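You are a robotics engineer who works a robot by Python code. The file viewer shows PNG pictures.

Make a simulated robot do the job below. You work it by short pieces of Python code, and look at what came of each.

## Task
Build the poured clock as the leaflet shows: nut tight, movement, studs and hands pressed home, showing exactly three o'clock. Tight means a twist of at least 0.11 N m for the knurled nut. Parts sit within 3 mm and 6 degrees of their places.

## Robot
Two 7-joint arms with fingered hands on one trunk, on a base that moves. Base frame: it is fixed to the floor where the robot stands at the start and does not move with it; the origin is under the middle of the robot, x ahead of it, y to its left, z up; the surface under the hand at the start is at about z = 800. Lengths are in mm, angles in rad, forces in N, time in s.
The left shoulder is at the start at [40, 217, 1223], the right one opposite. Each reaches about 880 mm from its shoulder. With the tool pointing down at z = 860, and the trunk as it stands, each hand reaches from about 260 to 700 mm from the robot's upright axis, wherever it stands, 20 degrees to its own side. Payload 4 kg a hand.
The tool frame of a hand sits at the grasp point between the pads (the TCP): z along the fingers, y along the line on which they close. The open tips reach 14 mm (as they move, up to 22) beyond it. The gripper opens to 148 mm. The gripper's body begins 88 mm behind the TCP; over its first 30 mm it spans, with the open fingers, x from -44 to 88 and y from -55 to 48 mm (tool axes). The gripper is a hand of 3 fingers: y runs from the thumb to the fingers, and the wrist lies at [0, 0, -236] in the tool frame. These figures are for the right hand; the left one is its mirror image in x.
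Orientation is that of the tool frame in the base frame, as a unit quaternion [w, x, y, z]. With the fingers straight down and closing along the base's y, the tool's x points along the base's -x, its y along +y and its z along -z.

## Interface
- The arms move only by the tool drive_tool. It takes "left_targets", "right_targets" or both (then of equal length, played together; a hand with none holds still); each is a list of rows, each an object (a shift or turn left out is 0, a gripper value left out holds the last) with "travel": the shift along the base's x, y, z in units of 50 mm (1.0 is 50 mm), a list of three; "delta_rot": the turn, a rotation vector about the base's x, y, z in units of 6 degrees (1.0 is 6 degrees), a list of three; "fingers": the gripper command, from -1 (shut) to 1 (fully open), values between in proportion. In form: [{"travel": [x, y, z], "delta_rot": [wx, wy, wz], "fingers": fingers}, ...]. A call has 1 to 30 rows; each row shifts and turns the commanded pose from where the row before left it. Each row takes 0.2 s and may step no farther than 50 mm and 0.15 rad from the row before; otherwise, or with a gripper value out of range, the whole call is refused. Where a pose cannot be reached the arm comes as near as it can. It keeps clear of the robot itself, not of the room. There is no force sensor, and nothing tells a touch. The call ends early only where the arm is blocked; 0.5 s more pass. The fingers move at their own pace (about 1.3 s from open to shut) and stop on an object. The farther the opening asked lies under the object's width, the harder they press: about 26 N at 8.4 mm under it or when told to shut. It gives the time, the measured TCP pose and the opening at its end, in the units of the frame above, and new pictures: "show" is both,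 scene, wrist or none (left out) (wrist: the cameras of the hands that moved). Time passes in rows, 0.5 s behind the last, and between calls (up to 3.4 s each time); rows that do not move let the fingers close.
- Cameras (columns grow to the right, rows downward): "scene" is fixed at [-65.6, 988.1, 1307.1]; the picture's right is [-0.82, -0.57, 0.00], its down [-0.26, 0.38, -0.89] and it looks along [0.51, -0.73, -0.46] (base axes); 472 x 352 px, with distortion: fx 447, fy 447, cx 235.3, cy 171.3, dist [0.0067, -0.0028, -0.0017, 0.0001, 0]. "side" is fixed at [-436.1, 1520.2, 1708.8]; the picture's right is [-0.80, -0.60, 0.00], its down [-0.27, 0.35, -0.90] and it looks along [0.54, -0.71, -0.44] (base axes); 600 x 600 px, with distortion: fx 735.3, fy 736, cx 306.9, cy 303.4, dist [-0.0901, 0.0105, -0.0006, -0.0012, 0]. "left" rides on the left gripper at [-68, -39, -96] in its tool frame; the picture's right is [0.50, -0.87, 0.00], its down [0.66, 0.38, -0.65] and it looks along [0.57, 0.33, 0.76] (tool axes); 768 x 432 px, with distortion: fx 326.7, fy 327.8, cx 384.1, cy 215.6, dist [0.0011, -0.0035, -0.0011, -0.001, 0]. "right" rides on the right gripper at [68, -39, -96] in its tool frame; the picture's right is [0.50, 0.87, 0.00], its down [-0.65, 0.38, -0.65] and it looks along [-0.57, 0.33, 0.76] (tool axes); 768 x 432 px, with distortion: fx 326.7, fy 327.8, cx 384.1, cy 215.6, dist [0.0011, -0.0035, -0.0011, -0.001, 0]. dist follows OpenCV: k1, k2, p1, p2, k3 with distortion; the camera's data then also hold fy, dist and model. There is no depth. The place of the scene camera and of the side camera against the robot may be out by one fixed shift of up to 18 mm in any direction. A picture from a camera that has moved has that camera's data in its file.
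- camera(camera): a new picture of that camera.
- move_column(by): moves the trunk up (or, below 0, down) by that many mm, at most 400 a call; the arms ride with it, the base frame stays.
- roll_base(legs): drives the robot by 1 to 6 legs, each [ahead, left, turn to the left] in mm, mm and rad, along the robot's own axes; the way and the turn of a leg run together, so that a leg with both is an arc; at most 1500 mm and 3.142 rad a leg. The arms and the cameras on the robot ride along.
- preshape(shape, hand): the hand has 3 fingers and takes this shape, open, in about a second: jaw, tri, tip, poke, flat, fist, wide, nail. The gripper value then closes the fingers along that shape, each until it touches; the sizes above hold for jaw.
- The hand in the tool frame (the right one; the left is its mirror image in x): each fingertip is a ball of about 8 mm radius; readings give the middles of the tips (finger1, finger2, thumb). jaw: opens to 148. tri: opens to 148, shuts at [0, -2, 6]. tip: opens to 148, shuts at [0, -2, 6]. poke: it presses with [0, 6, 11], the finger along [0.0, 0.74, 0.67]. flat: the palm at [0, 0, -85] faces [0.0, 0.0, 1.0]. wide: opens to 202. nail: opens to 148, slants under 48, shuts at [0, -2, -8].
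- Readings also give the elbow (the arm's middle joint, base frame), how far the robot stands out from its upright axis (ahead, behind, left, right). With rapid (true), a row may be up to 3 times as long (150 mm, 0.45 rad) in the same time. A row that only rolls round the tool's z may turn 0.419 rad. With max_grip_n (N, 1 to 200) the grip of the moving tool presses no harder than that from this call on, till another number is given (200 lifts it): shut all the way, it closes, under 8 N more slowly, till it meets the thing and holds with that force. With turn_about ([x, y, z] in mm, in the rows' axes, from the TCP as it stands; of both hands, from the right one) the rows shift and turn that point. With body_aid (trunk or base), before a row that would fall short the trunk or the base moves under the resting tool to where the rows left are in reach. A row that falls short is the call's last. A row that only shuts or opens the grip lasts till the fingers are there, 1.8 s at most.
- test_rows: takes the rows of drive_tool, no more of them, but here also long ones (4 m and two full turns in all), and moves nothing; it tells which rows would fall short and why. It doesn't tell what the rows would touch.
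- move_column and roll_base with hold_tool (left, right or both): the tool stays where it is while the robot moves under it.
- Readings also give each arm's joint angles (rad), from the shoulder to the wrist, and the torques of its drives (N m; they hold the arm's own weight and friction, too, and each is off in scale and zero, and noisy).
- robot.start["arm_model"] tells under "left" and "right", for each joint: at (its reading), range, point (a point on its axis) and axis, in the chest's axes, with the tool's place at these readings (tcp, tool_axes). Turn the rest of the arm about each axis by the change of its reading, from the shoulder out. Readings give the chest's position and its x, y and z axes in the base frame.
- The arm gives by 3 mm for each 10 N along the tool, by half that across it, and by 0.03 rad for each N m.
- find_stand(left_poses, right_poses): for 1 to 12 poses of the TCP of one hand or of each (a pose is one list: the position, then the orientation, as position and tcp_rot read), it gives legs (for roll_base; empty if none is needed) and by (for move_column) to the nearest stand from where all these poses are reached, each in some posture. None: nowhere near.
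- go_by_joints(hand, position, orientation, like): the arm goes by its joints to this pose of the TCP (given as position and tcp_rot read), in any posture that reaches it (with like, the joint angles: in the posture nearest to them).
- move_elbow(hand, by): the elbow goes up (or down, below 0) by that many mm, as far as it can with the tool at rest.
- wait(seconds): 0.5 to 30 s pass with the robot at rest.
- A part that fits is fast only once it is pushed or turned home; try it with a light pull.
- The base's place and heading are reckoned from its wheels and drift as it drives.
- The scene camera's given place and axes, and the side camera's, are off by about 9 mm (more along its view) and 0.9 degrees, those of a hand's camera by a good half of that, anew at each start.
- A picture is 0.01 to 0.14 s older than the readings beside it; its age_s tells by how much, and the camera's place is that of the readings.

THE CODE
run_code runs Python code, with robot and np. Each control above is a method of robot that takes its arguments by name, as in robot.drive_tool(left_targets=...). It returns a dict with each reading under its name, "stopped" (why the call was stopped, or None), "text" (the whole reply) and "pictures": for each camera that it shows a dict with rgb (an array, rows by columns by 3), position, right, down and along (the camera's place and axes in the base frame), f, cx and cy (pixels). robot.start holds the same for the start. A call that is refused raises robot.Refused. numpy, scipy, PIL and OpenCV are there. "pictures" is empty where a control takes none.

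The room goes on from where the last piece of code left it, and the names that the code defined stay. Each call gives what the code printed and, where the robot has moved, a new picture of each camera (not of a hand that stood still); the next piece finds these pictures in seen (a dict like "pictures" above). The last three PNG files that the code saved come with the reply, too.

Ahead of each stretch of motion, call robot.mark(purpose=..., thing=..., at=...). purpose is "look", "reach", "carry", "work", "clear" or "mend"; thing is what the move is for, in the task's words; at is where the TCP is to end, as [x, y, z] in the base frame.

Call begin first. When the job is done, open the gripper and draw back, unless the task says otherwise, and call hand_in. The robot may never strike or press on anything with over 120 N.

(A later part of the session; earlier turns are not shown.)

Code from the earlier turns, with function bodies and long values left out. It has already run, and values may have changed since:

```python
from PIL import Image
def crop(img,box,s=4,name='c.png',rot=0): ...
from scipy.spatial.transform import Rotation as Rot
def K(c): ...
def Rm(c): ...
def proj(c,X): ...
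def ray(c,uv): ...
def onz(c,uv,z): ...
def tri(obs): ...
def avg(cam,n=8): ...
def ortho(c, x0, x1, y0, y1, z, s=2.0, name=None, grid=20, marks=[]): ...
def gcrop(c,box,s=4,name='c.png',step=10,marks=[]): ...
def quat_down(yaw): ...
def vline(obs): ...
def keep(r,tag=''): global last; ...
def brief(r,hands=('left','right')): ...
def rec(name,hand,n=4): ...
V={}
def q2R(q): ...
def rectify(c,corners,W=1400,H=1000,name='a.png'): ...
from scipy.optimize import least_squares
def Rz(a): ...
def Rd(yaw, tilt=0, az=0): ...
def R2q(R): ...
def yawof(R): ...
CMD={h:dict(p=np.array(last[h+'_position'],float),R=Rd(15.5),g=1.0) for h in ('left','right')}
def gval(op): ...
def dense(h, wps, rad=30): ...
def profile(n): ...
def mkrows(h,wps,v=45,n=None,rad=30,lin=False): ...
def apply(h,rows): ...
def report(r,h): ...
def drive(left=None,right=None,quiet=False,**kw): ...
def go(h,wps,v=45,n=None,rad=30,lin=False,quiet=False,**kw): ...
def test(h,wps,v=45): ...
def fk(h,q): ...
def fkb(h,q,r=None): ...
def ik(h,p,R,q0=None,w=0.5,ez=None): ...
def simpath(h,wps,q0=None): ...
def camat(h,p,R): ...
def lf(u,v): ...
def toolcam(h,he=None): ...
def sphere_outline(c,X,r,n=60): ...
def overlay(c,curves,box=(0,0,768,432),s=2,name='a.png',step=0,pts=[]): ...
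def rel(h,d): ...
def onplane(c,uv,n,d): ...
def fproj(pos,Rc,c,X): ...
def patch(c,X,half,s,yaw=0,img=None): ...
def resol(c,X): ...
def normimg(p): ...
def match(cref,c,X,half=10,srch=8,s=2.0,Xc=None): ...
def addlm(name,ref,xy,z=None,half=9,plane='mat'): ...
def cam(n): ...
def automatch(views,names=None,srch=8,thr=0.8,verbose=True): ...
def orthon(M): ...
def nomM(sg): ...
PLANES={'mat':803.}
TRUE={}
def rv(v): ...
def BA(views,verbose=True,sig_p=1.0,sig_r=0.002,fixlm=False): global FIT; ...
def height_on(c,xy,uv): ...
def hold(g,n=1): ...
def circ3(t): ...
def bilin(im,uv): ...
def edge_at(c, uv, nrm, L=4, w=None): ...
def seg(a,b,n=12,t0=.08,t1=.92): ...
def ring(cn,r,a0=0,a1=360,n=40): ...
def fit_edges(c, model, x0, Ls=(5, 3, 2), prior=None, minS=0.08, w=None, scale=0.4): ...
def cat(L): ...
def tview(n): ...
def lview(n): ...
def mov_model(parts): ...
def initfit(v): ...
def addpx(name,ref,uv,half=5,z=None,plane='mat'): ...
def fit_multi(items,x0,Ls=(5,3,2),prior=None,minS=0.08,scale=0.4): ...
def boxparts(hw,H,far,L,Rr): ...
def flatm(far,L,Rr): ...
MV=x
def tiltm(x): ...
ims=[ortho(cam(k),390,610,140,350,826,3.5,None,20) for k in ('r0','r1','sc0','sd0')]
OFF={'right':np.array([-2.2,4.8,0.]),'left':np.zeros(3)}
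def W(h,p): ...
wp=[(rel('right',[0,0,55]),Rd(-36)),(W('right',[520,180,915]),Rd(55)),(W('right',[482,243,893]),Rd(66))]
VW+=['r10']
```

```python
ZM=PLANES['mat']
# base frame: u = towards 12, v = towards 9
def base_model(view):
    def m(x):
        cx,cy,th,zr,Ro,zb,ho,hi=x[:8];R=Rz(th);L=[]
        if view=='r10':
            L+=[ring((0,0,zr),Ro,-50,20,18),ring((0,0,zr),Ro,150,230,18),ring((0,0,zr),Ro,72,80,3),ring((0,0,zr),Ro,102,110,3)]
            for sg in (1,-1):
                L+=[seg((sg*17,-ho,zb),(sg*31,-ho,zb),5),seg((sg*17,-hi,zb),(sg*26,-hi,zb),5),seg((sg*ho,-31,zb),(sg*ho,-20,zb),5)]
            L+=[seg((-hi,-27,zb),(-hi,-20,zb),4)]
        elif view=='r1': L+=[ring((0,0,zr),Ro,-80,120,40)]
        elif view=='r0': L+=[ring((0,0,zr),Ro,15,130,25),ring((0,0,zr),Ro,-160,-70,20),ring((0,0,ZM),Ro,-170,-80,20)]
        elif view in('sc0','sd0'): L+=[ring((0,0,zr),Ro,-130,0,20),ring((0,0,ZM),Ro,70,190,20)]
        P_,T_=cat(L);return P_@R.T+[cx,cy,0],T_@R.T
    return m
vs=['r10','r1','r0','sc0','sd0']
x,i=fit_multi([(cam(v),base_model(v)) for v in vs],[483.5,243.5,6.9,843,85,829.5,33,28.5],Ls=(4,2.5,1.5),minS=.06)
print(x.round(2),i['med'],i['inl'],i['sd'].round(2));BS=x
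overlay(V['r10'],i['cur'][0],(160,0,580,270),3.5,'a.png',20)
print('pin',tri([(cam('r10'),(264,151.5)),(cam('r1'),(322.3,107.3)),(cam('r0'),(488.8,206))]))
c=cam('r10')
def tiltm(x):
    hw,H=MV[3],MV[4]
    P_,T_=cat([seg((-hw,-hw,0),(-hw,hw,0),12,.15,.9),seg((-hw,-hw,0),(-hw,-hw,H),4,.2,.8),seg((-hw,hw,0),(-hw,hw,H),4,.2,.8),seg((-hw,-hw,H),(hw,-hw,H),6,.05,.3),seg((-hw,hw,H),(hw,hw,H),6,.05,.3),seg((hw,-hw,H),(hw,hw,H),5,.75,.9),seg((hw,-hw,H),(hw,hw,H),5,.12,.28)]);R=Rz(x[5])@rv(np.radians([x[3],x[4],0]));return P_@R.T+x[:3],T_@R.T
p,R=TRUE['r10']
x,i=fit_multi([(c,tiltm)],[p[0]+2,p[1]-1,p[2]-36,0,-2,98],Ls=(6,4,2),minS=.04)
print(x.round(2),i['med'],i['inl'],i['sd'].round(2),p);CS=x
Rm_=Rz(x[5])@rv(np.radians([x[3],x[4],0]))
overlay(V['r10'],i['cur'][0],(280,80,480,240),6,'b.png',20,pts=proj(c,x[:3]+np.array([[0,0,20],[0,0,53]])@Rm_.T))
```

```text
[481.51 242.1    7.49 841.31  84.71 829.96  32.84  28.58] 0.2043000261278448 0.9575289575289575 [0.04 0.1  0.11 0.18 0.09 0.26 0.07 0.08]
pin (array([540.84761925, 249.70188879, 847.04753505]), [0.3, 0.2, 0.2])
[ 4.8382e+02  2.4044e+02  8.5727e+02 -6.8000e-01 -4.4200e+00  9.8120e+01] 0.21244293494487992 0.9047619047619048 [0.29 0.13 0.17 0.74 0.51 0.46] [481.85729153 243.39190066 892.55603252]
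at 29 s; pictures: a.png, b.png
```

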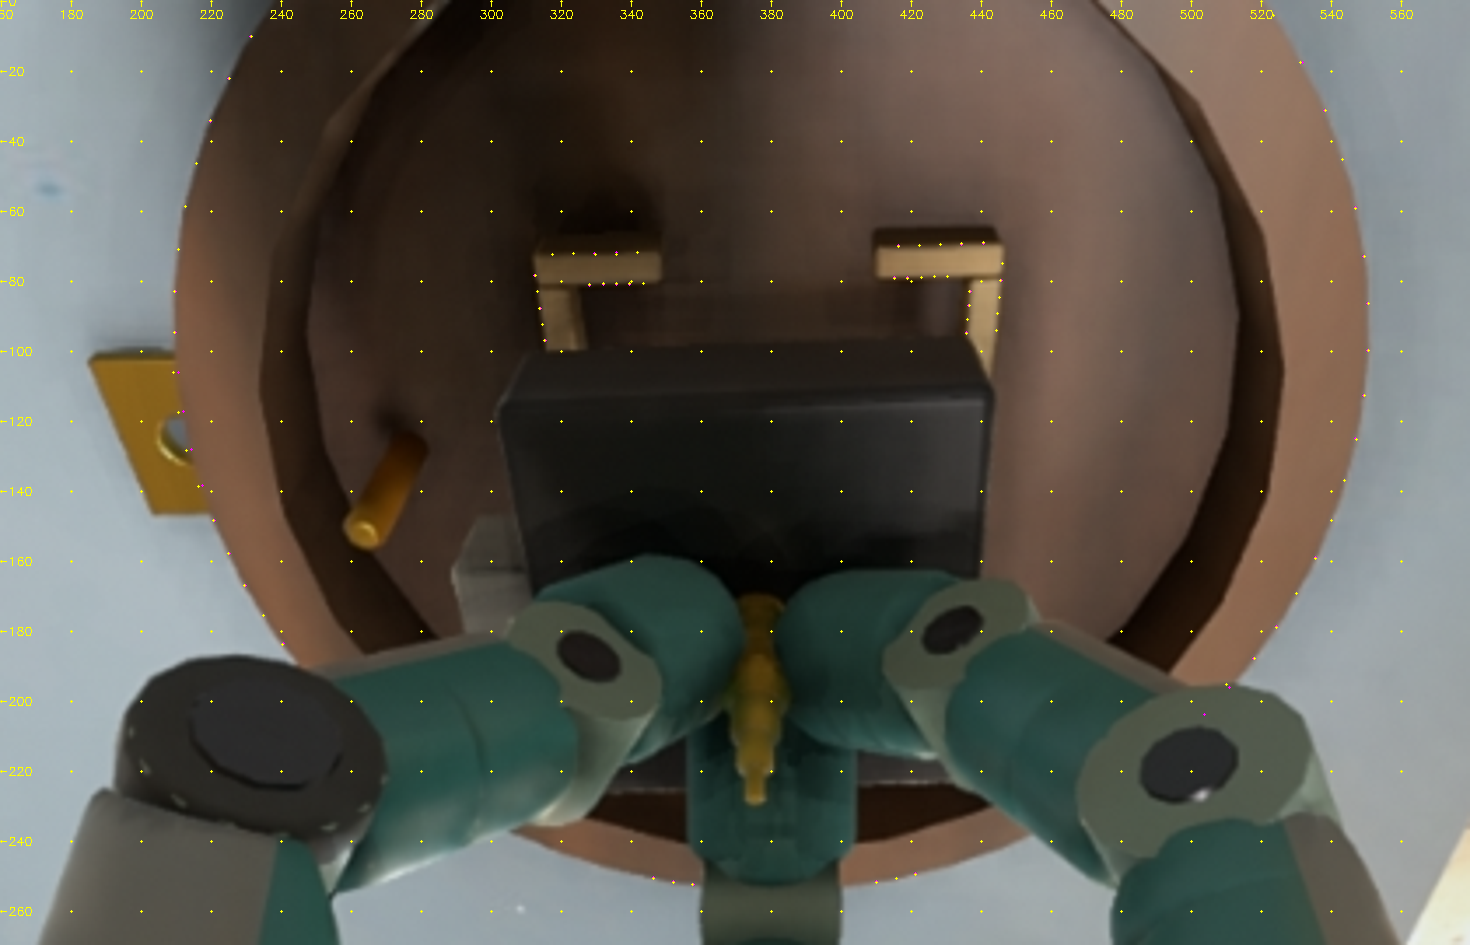

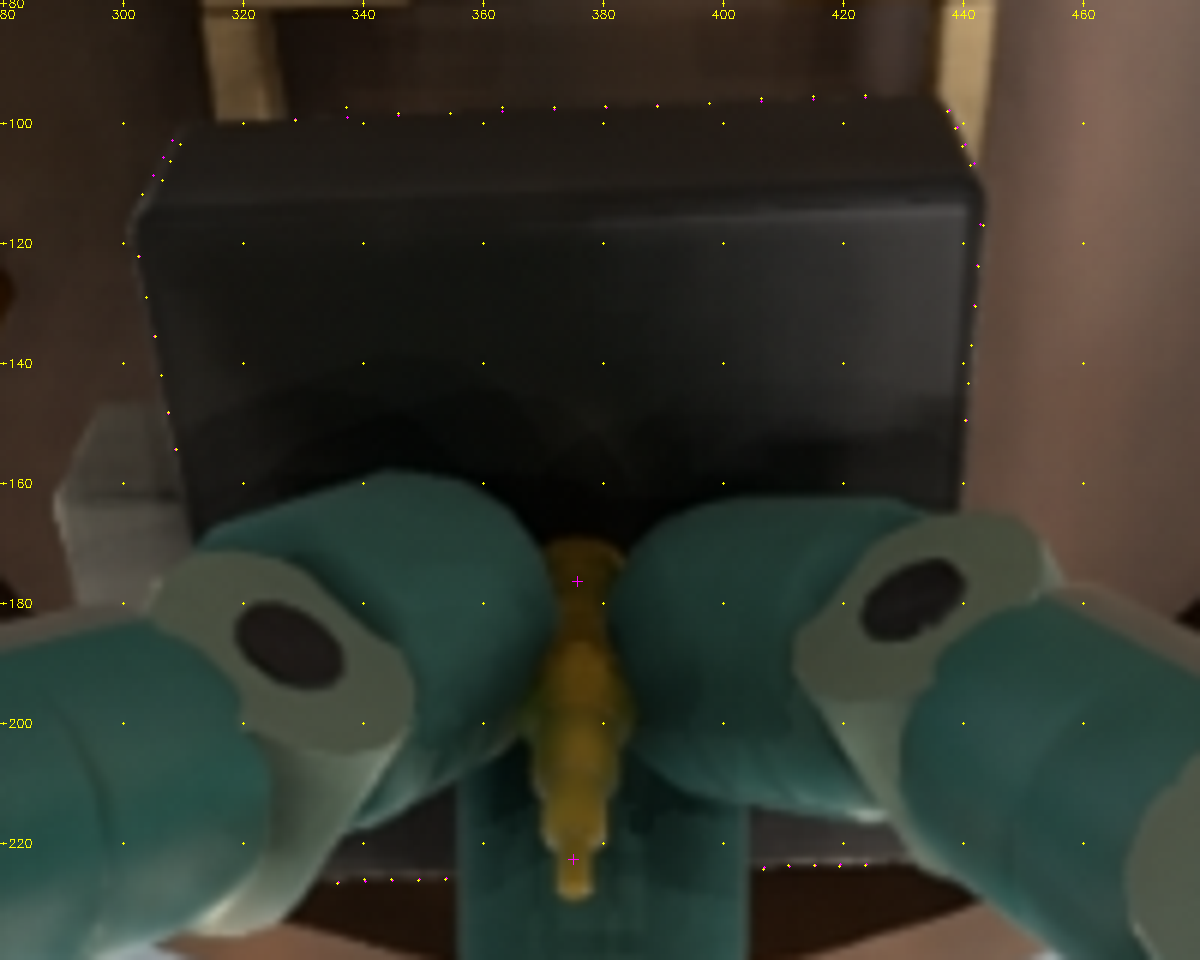

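```python
x,i=fit_multi([(cam('r7'),flatm((.05,.95),[(.7,.95)],[(.55,.95)])),(cam('r5'),flatm((.5,.95),[(.05,.3)],[(.05,.95)]))],[681,-88.4,-8,27.6,19],Ls=(4,3,2))
print(x.round(2),i['med']);MV=x
for v,uvs in [('r7',[(382.3,178.5),(382.3,203),(382.3,213.5),(382.3,224),(382.3,234)]),('r5',[(350.5,127.5),(347.5,146),(346,155),(345,162.5),(343.7,169)])]:
    print([np.round(height_on(cam(v),MV[:2],uv)-[MV[0],MV[1],ZM],1).tolist() for uv in uvs])
def shaftparts(levels):
    return cat([ring((0,0,z),r,a0,a1,n) for z,r,a0,a1,n in levels])
gcrop(V['r7'],(360,160,405,245),12,'a.png',5)
```

```text
[678.65 -88.21  -7.9   27.41  19.  ] 0.121291170502472
[[-0.0, -0.2, 19.9], [-0.0, -0.2, 36.8], [-0.0, -0.1, 43.1], [-0.0, -0.1, 49.0], [-0.0, -0.1, 54.2]]
[[-0.1, -0.3, 20.2], [-0.1, -0.2, 37.2], [-0.1, -0.2, 44.5], [-0.0, -0.1, 50.0], [-0.1, -0.2, 54.6]]
at 29 s; pictures: a.png
```

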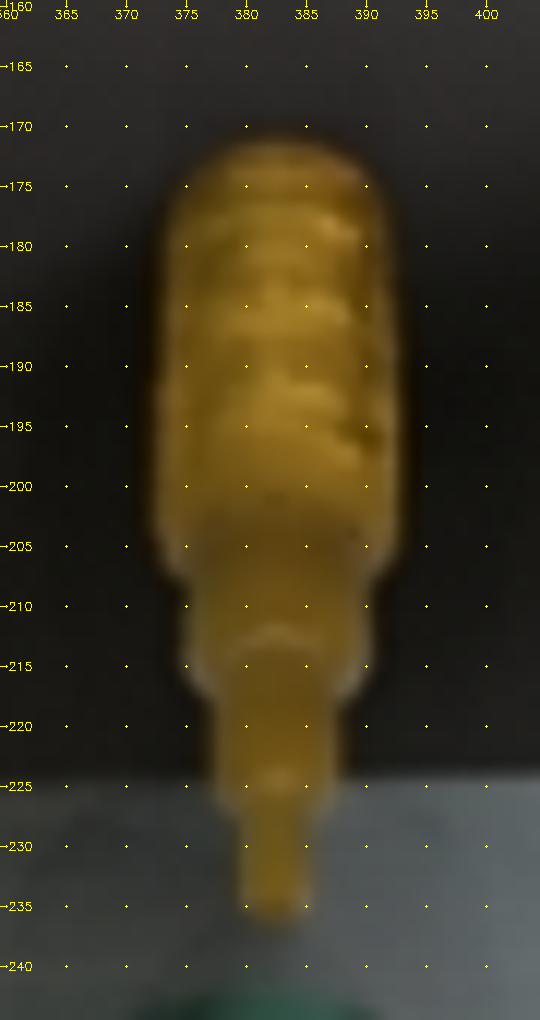

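```python
def case_fit(v,x0,tip):
    c=cam(v);x,i=fit_multi([(c,tiltm)],x0,Ls=(5,3,2),minS=.04)
    uv,tg=i['cur'][0]
    # refit with the tip of the shaft
    P_,T_=tiltm(x);u=fproj(c['position'],Rm(c),c,P_);t=fproj(c['position'],Rm(c),c,P_+.1*T_)-u;t/=np.linalg.norm(t,axis=1,keepdims=True);nr=np.c_[-t[:,1],t[:,0]]
    off,S=edge_at(c,u,nr,2);ok=S>.04;tg=u+nr*off[:,None]
    def f(x):
        R=Rz(x[5])@rv(np.radians([x[3],x[4],0]))
        return np.r_[((fproj(c['position'],Rm(c),c,tiltm(x)[0])-tg)*nr).sum(1)[ok]/.4,np.repeat((proj(c,x[:3]+R@[0,0,54.3])[0]-tip)/.6,4)]
    s=least_squares(f,x,loss='soft_l1');print('case',s.x.round(2),'tip res',s.fun[-5:-3].round(1));return s.x
CS=case_fit('r10',CS,(375.2,226.8))
def align(h,v,Xo,Ro,Xt,Rt):
    # move so that an object at (Xo,Ro) in view v goes to (Xt,Rt): gives commanded pose
    p,R=TRUE[v];D=Rt@Ro.T;pn=np.array(Xt)+D@(p-np.array(Xo))
    return CMD[h]['p']+pn-p,D@CMD[h]['R']
Ro=Rz(CS[5])@rv(np.radians([CS[3],CS[4],0]))
pn,Rn=align('right','r10',CS[:3],Ro,[BS[0],BS[1],833.5],Rz(97.35))
print(pn-CMD['right']['p'])
robot.mark(purpose='carry',thing='movement',at=(pn+OFF['right']).round().tolist())
r=go('right',[(pn,Rn)],v=10)
c=rec('r11','right',4);initfit('r11');VW+=['r11'];automatch(['r11'],srch=4,thr=.75);s=BA(VW,verbose=2)
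gcrop(V['r11'],(270,50,490,240),6.5,'a.png',10)
```

```text
case [ 4.8381e+02  2.4005e+02  8.5786e+02 -6.6000e-01 -3.7700e+00  9.8150e+01] tip res [-0.1 -0.2]
[ -2.14425388   4.38554213 -24.65370556]
right t 30.0 stop None pos [480.  247.3 869.6] err [-2.1  4.7  1.3] roterr deg [0.3  0.03 0.2 ] yaw 65.4 open 8.0 
   tips [[7.2, 3.7, 5.8], [-3.9, 1.8, 4.1], [-0.3, -13.1, 4.6]] q [1.709, 0.286, -2.175, 1.751, -1.871, 1.253, 1.761] elbow [469.1, 36.2, 1256.0] 
   tau [17.63, -1.39, 5.71, -1.42, -0.02, 0.04, 0.24] chest [16.3, 205.4, 1225.3]
r11 [('w2', 0.96, [-0.8, -0.6]), ('w3', 0.95, [-0.7, -0.4]), ('w6', 0.94, [-1.0, -0.8]), ('pink', 0.89, [-1.1, -0.7])]
cost 66.35696732755534 n 467 202
HE r [ 5.81 -2.35 -7.95  0.13 -0.33  0.4 ] +- [0.57 0.81 2.27 0.18 0.19 0.22]
HE l [-2.86 -8.11  1.34 -0.59 -0.28 -0.07] +- [2.98 2.11 3.5  0.64 0.57 0.47]
stand [ 2.39 -1.49  0.72] {'mat': (np.float64(812.48), np.float64(2.3))}
r10 [ 0.6   0.52 -0.59  0.05 -0.   -0.13] 4 med 0.06 max 0.08  vs given [-0.7 -1.6  0.1]
r11 [ 0.32  0.29 -0.56 -0.05  0.01 -0.09] 4 med 0.14 max 0.19  vs given [0.5 0.3 0.7]
at 30 s; pictures: scene, right, side, a.png
```

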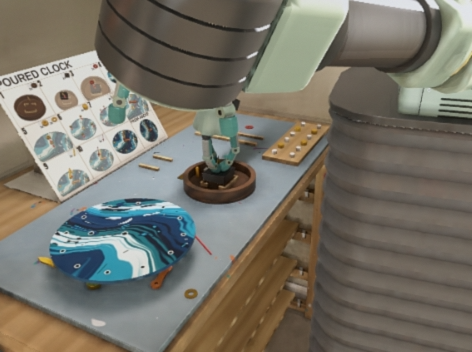

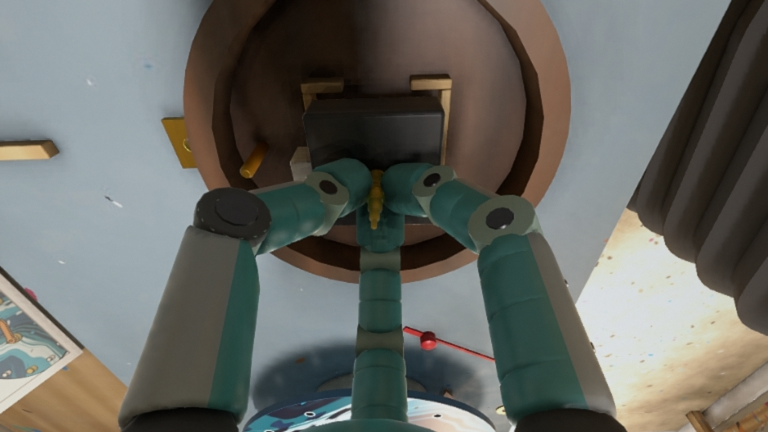

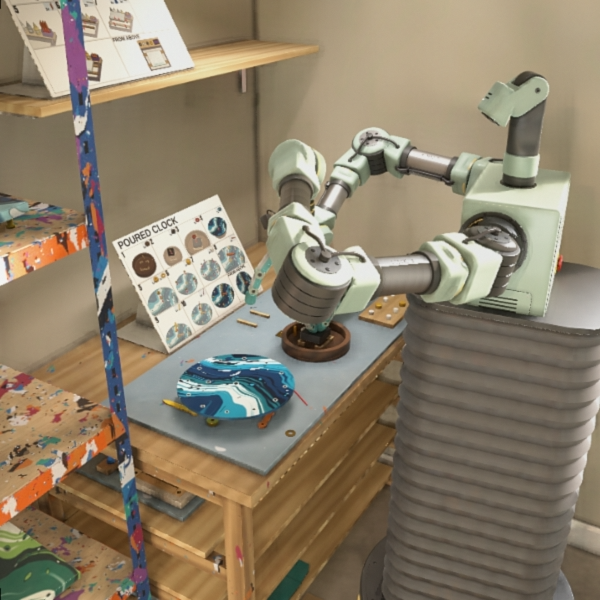

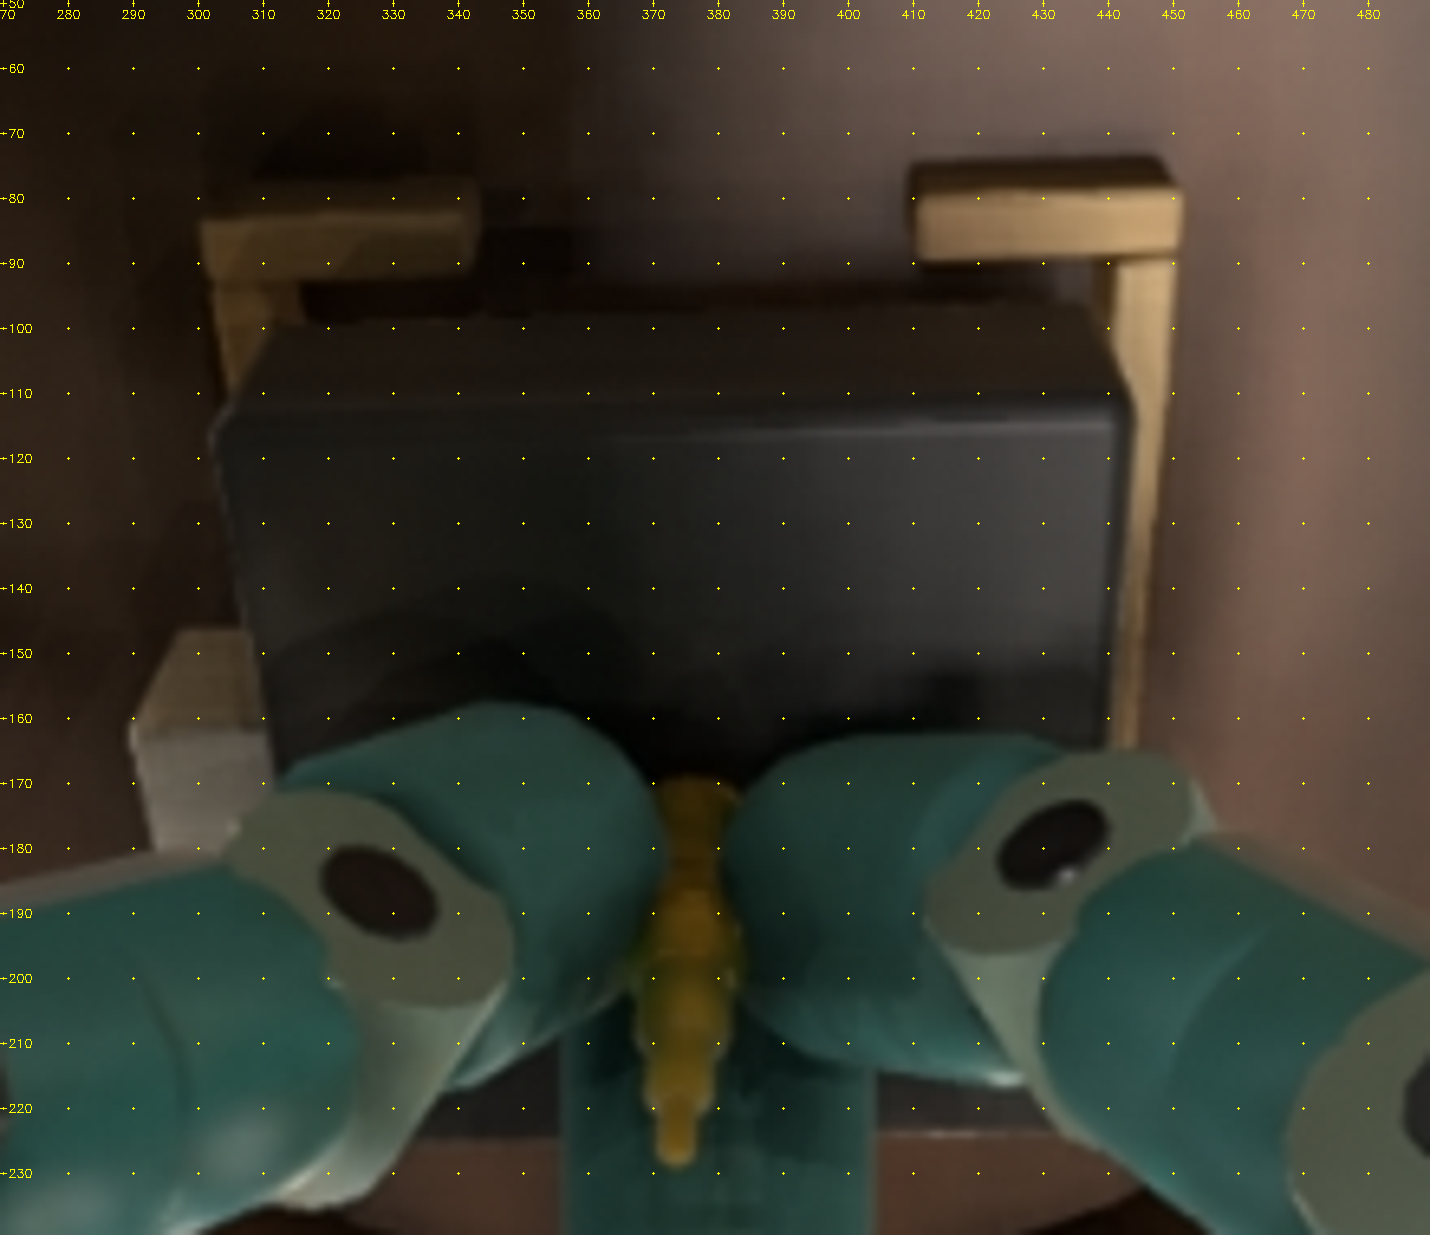

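```python
ZM=PLANES['mat']
def base_model(view):
    def m(x):
        cx,cy,th,zr,Ro,zb,ho,hi=x[:8];R=Rz(th);L=[]
        if view in('r10','r11'):
            L+=[ring((0,0,zr),Ro,-50,20,18),ring((0,0,zr),Ro,150,230,18),ring((0,0,zr),Ro,72,80,3),ring((0,0,zr),Ro,102,110,3)]
            for sg in (1,-1):
                L+=[seg((sg*17,-ho,zb),(sg*31,-ho,zb),5),seg((sg*17,-hi,zb),(sg*26,-hi,zb),5),seg((sg*ho,-31,zb),(sg*ho,-22,zb),5)]
            L+=[seg((-hi,-27,zb),(-hi,-22,zb),4)]
        elif view=='r1': L+=[ring((0,0,zr),Ro,-80,120,40)]
        elif view=='r0': L+=[ring((0,0,zr),Ro,15,130,25),ring((0,0,zr),Ro,-160,-70,20),ring((0,0,ZM),Ro,-170,-80,20)]
        elif view in('sc0','sd0'): L+=[ring((0,0,zr),Ro,-130,0,20),ring((0,0,ZM),Ro,70,190,20)]
        P_,T_=cat(L);return P_@R.T+[cx,cy,0],T_@R.T
    return m
vs=['r11','r10','r1','r0','sc0','sd0']
BS,i=fit_multi([(cam(v),base_model(v)) for v in vs],BS,Ls=(3,2,1.5),minS=.06);print(BS.round(2),i['med'],i['inl'])
b11,i=fit_multi([(cam('r11'),base_model('r11'))],BS,Ls=(3,2),minS=.06,prior=[5,5,3,.3,.1,.1,.1,.1]);print(b11.round(2),i['med'])
p=TRUE['r11'][0]
CS=case_fit('r11',[481.5,242.1,834,0,0,97.4],(373.7,226.3));print(p)
```

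```text
[481.41 241.72   7.4  842.02  84.65 830.3   32.83  28.56] 0.21545863708601476 0.9544072948328267
[481.37 241.72   7.33 842.25  84.62 830.28  32.86  28.6 ] 0.15918818489841827
case [4.8218e+02 2.4206e+02 8.3447e+02 8.0000e-01 7.0000e-02 9.7300e+01] tip res [-0.1  0.3]
[480.31664907 247.59452495 869.03967895]
at 30 s; pictures: none, as the robot has not moved
```

```python
robot.mark(purpose='carry',thing='movement',at=[479.5,247,856])
r=go('right',[(rel('right',[-0.9,-0.4,-2]),),(rel('right',[-0.9,-0.4,-11]),)],v=3,rad=1)
c=rec('r12','right',3);initfit('r12');VW+=['r12'];automatch(['r12'],srch=4,thr=.75);s=BA(VW,verbose=2)
gcrop(V['r12'],(270,50,490,240),6.5,'a.png',10);print(TRUE['r12'][0]-TRUE['r11'][0])
```

```text
right t 31.5 stop None pos [478.3 245.2 857.9] err [-2.9  3.   0.6] roterr deg [0.3  0.03 0.2 ] yaw 65.4 open 8.0 
   tips [[7.2, 3.7, 5.8], [-3.9, 1.8, 4.1], [-0.3, -13.1, 4.6]] q [1.684, 0.283, -2.182, 1.742, -1.89, 1.241, 1.773] elbow [472.9, 38.5, 1246.4] 
   tau [17.43, -1.37, 6.02, -1.16, 0.06, -0.05, 0.23] chest [16.3, 205.2, 1225.3]
r12 [('w2', 0.95, [1.1, 0.3]), ('w3', 0.95, [1.3, 0.5]), ('w6', 0.94, [0.9, -0.2]), ('pink', 0.85, [0.7, 0.7])]
cost 73.58611858192356 n 487 208
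HE r [ 5.77 -2.28 -8.11  0.14 -0.32  0.38] +- [0.53 0.79 2.25 0.17 0.19 0.22]
HE l [-3.   -8.11  1.12 -0.58 -0.26 -0.08] +- [2.98 2.1  3.49 0.64 0.57 0.46]
stand [ 2.41 -1.56  0.73] {'mat': (np.float64(812.72), np.float64(2.29))}
r11 [ 0.45  0.15 -0.43 -0.06  0.01 -0.06] 4 med 0.10 max 0.14  vs given [0.6 0.2 0.8]
r12 [ 1.01  1.76 -0.53 -0.14 -0.04 -0.13] 4 med 0.19 max 0.58  vs given [-1.6 -1.2 -0.3]
[ -1.14184208  -0.49055708 -11.80851331]
at 31 s; pictures: scene, right, side, a.png
```

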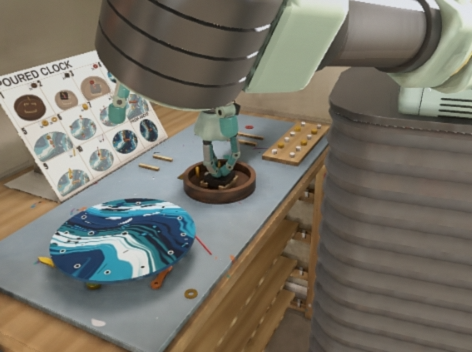

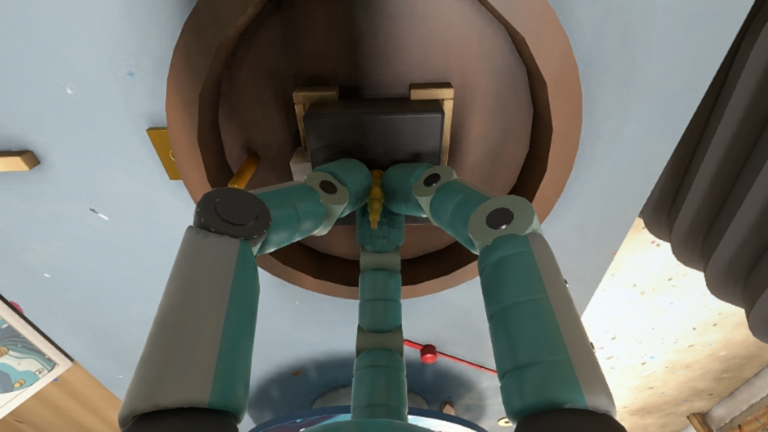

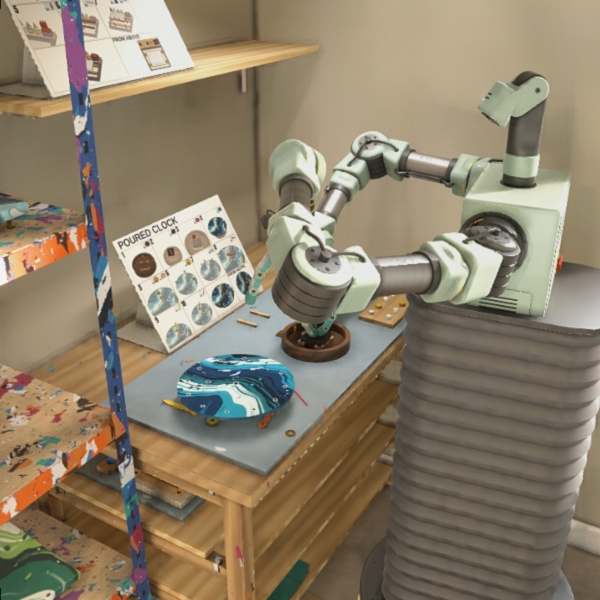

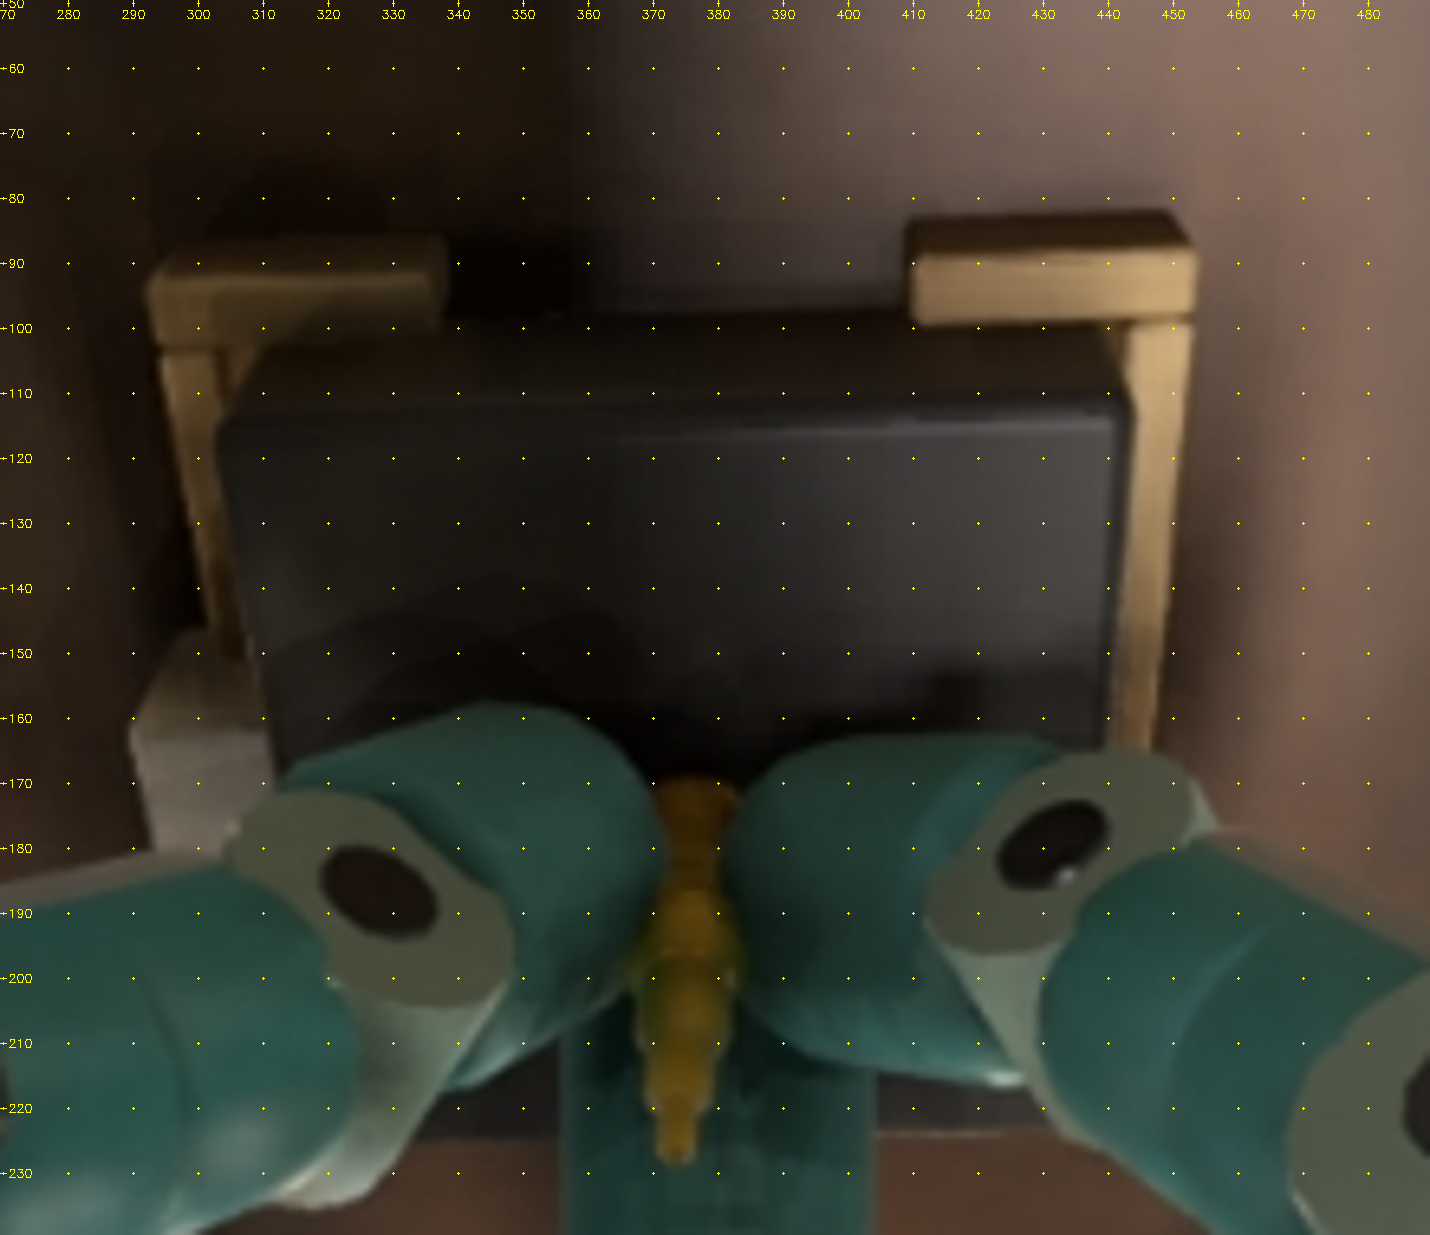

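```python
def jac(h,r):
    q=np.array(r[h+'_joint angles']);p0,R0_,_=fkb(h,q,r);J=np.zeros((6,7))
    for i in range(7):
        d=q.copy();d[i]+=1e-4;p,R,_=fkb(h,d,r);J[:3,i]=(p-p0)/1e-4/1000;J[3:,i]=Rot.from_matrix(R@R0_.T).as_rotvec()/1e-4
    return J
def force(h,r,r0):
    dt=np.array(r[h+'_joint torques'])-np.array(r0[h+'_joint torques']);w=1/np.array([.6,.6,.3,.3,.1,.1,.05])
    return np.linalg.lstsq(jac(h,r)[:3].T*w[:,None],dt*w,rcond=None)[0].round(1)   # force the arm exerts
rfree=last
robot.mark(purpose='work',thing='movement',at=[479,246,850])
r=go('right',[(rel('right',[0.2,0,-12]),)],v=3)
print('force',force('right',r,rfree))
c=rec('r13','right',3);initfit('r13');VW+=['r13'];automatch(['r13'],srch=4,thr=.75);s=BA(VW,verbose=2)
gcrop(V['r13'],(270,50,490,240),6.5,'a.png',10);print(TRUE['r13'][0]-TRUE['r12'][0])
```

```text
right t 33.0 stop None pos [478.8 246.7 853.5] err [-2.6  4.5  8.2] roterr deg [ 0.13 -0.35  0.06] yaw 65.3 open 9.1 
   tips [[6.4, 5.2, 3.6], [-3.9, 1.8, 4.1], [0.7, -12.3, 3.9]] q [1.674, 0.278, -2.185, 1.728, -1.897, 1.239, 1.775] elbow [473.0, 38.8, 1244.5] 
   tau [10.72, -2.2, 2.55, -1.12, -0.1, -0.71, 0.17] chest [14.8, 205.9, 1227.4]
force [  0.6   2.1 -17.3]
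r13 [('w2', 0.95, [0.8, 0.7]), ('w3', 0.95, [0.9, 1.1]), ('w6', 0.94, [0.7, 0.4])]
cost 76.87069806478463 n 505 214
HE r [ 5.82 -2.24 -8.    0.15 -0.33  0.37] +- [0.51 0.78 2.24 0.17 0.19 0.22]
HE l [-3.   -8.05  1.11 -0.58 -0.26 -0.08] +- [2.97 2.1  3.49 0.64 0.57 0.46]
stand [ 2.47 -1.62  0.74] {'mat': (np.float64(812.68), np.float64(2.28))}
r12 [ 1.05  1.8  -0.44 -0.14 -0.04 -0.12] 4 med 0.19 max 0.58  vs given [-1.6 -1.1 -0.2]
r13 [ 1.06  0.72 -0.03 -0.05  0.13 -0.14] 3 med 0.09 max 0.10  vs given [-1.3 -1.  -0.7]
[ 0.5129236   0.41435823 -3.99080144]
at 33 s; pictures: scene, right, side, a.png
```

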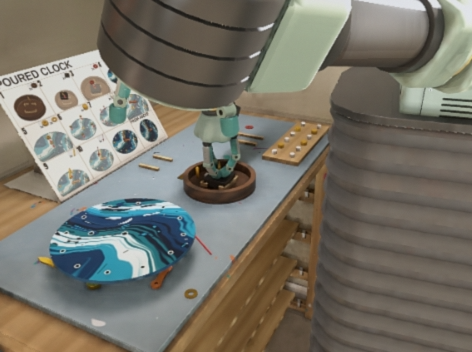

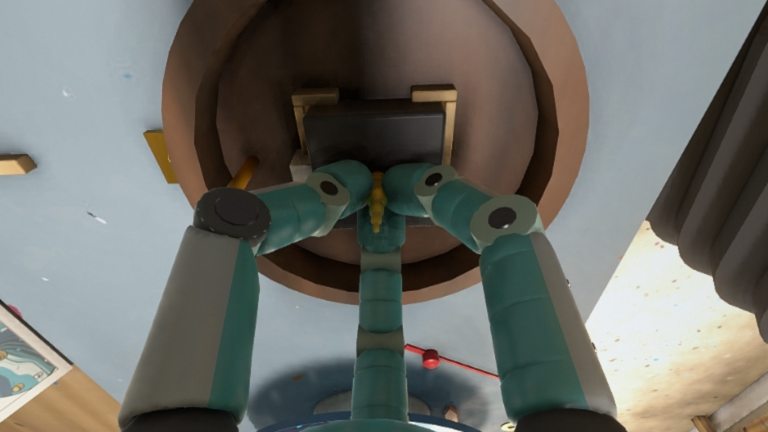

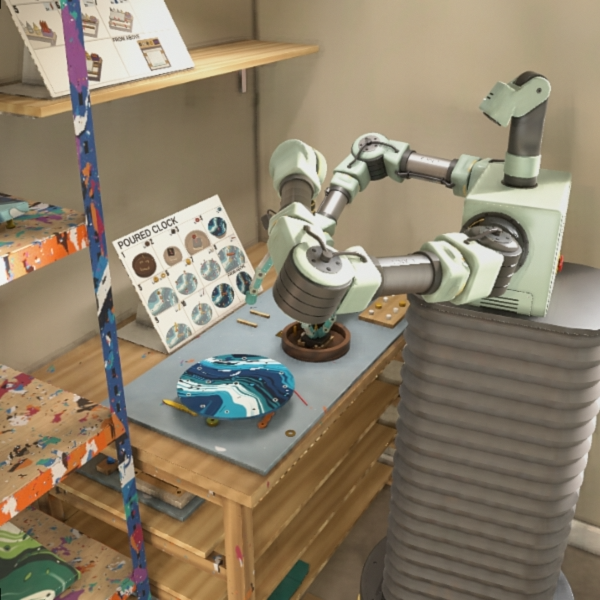

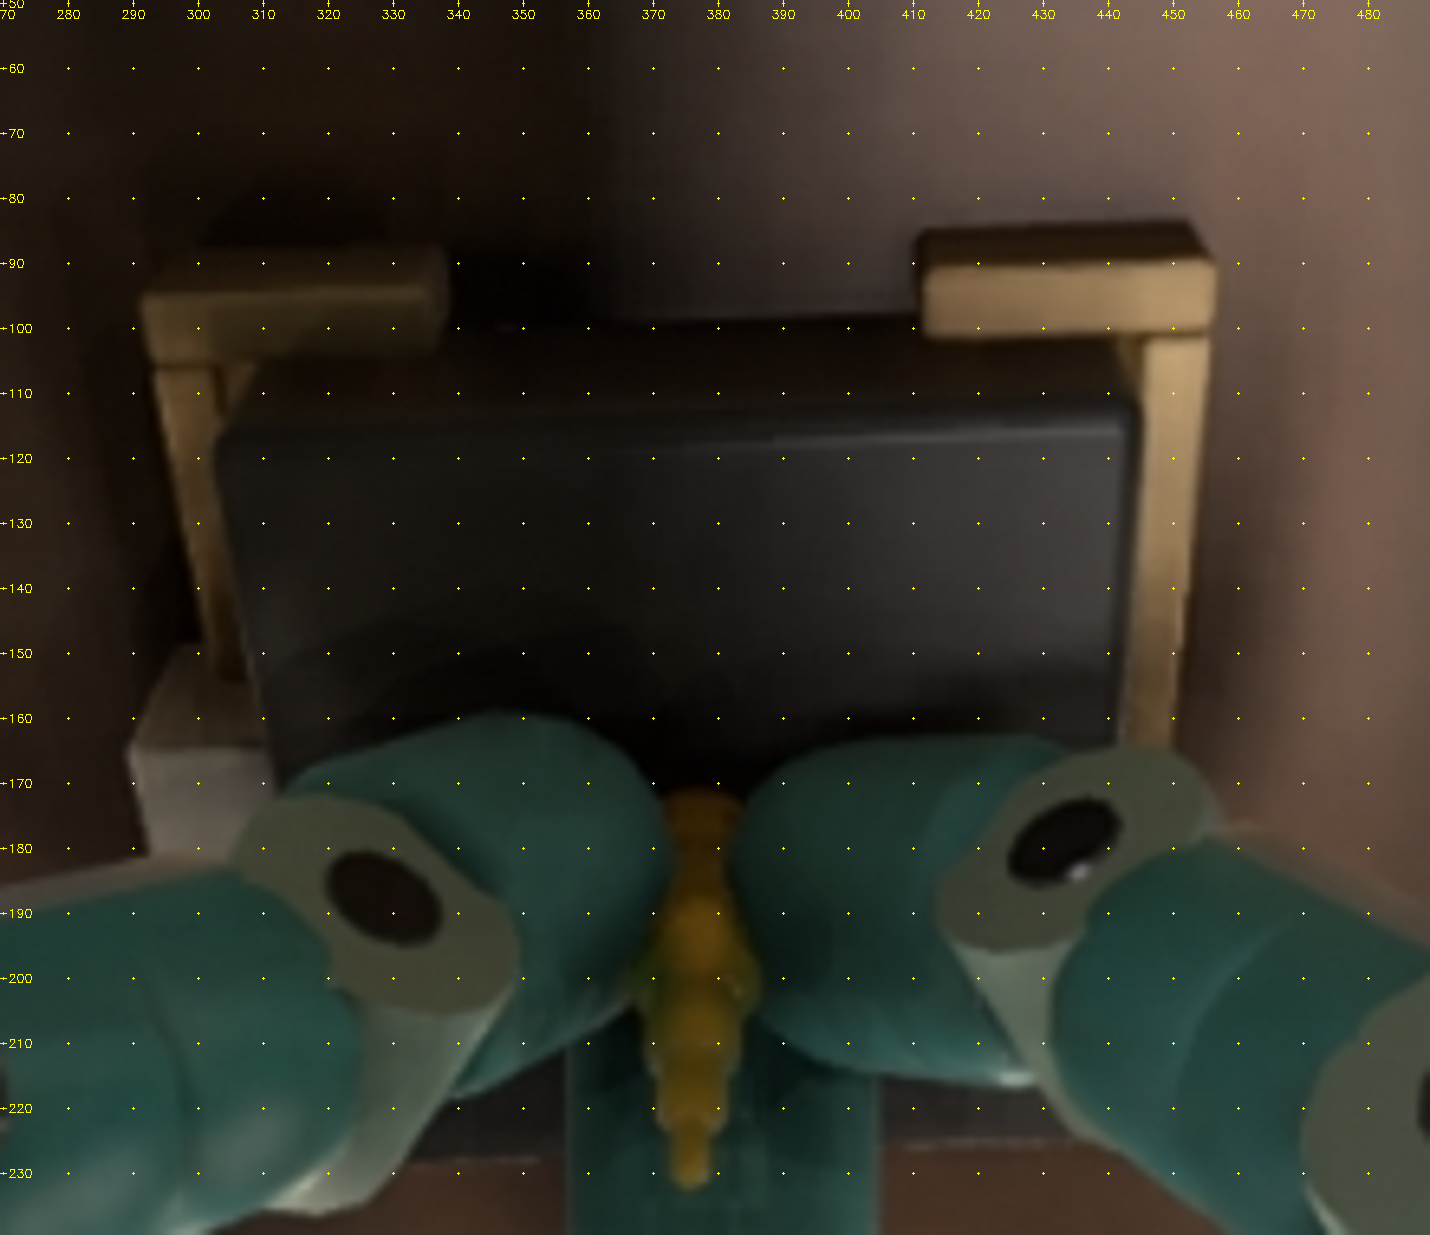

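```python
robot.mark(purpose='work',thing='movement',at=[479,246,858])
r=go('right',[(rel('right',[0,0,13.5]),)],v=4)
print('force',force('right',r,rfree))
c=rec('r14','right',3);initfit('r14');VW+=['r14'];automatch(['r14'],srch=4,thr=.75);s=BA(VW,verbose=2)
gcrop(V['r14'],(270,50,490,240),6.5,'a.png',10);print(TRUE['r14'][0]-TRUE['r12'][0])
for v in ('r12','r13','r14'):
    b,i=fit_multi([(cam(v),base_model('r11'))],BS,Ls=(3,2),minS=.06,prior=[5,5,3,5,.05,5,.05,.05]);print(v,b.round(2),i['med'])
    case_fit(v,[481.5,242,821.5,0,0,97.4],{'r12':(373.7,226.3),'r13':(375.7,230),'r14':(374.5,228)}[v])
```

```text
right t 34.4 stop None pos [478.4 246.2 857.1] err [-3.   4.  -1.7] roterr deg [0.02 0.25 0.04] yaw 65.3 open 8.6 
   tips [[6.7, 3.8, 5.1], [-3.9, 1.8, 4.1], [-0.7, -12.8, 4.8]] q [1.684, 0.283, -2.178, 1.74, -1.888, 1.248, 1.772] elbow [469.6, 34.3, 1248.8] 
   tau [20.12, -0.38, 7.18, -0.82, 0.15, 0.16, 0.23] chest [16.8, 204.6, 1224.4]
force [-0.4 -0.8  6.3]
r14 [('w2', 0.95, [-0.8, -1.2]), ('w3', 0.94, [-1.1, -1.8]), ('w6', 0.94, [-0.8, -0.8])]
cost 78.82214564865914 n 523 220
HE r [ 5.73 -2.25 -8.16  0.14 -0.32  0.39] +- [0.49 0.77 2.23 0.17 0.19 0.22]
HE l [-3.02 -8.12  1.11 -0.59 -0.26 -0.08] +- [2.97 2.1  3.49 0.64 0.57 0.46]
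stand [ 2.4  -1.55  0.73] {'mat': (np.float64(812.75), np.float64(2.28))}
r13 [ 1.07  0.65 -0.15 -0.05  0.14 -0.16] 3 med 0.10 max 0.14  vs given [-1.3 -1.1 -0.8]
r14 [ 0.71  0.96  0.5   0.05 -0.08  0.06] 3 med 0.07 max 0.18  vs given [-0.7 -0.4  0.7]
[-0.24628992  0.22363358  0.26006069]
r12 [481.41 241.66   7.21 842.7   84.64 830.74  32.86  28.58] 0.20258752416571646
case [4.8160e+02 2.4163e+02 8.2286e+02 2.7000e-01 1.7000e-01 9.6320e+01] tip res [0.1 0.4]
r13 [481.53 241.65   7.26 842.6   84.64 830.62  32.85  28.59] 0.19857785985691562
case [ 4.8159e+02  2.4179e+02  8.2088e+02 -6.0000e-02  4.6000e-01  9.7520e+01] tip res [0.3 0.4]
r14 [480.57 241.47   8.22 844.31  84.66 831.73  32.81  28.55] 0.27255470743069754
case [480.58 241.42 822.85   1.07   1.58  99.  ] tip res [-0.1  0.3]
at 34 s; pictures: scene, right, side, a.png
```

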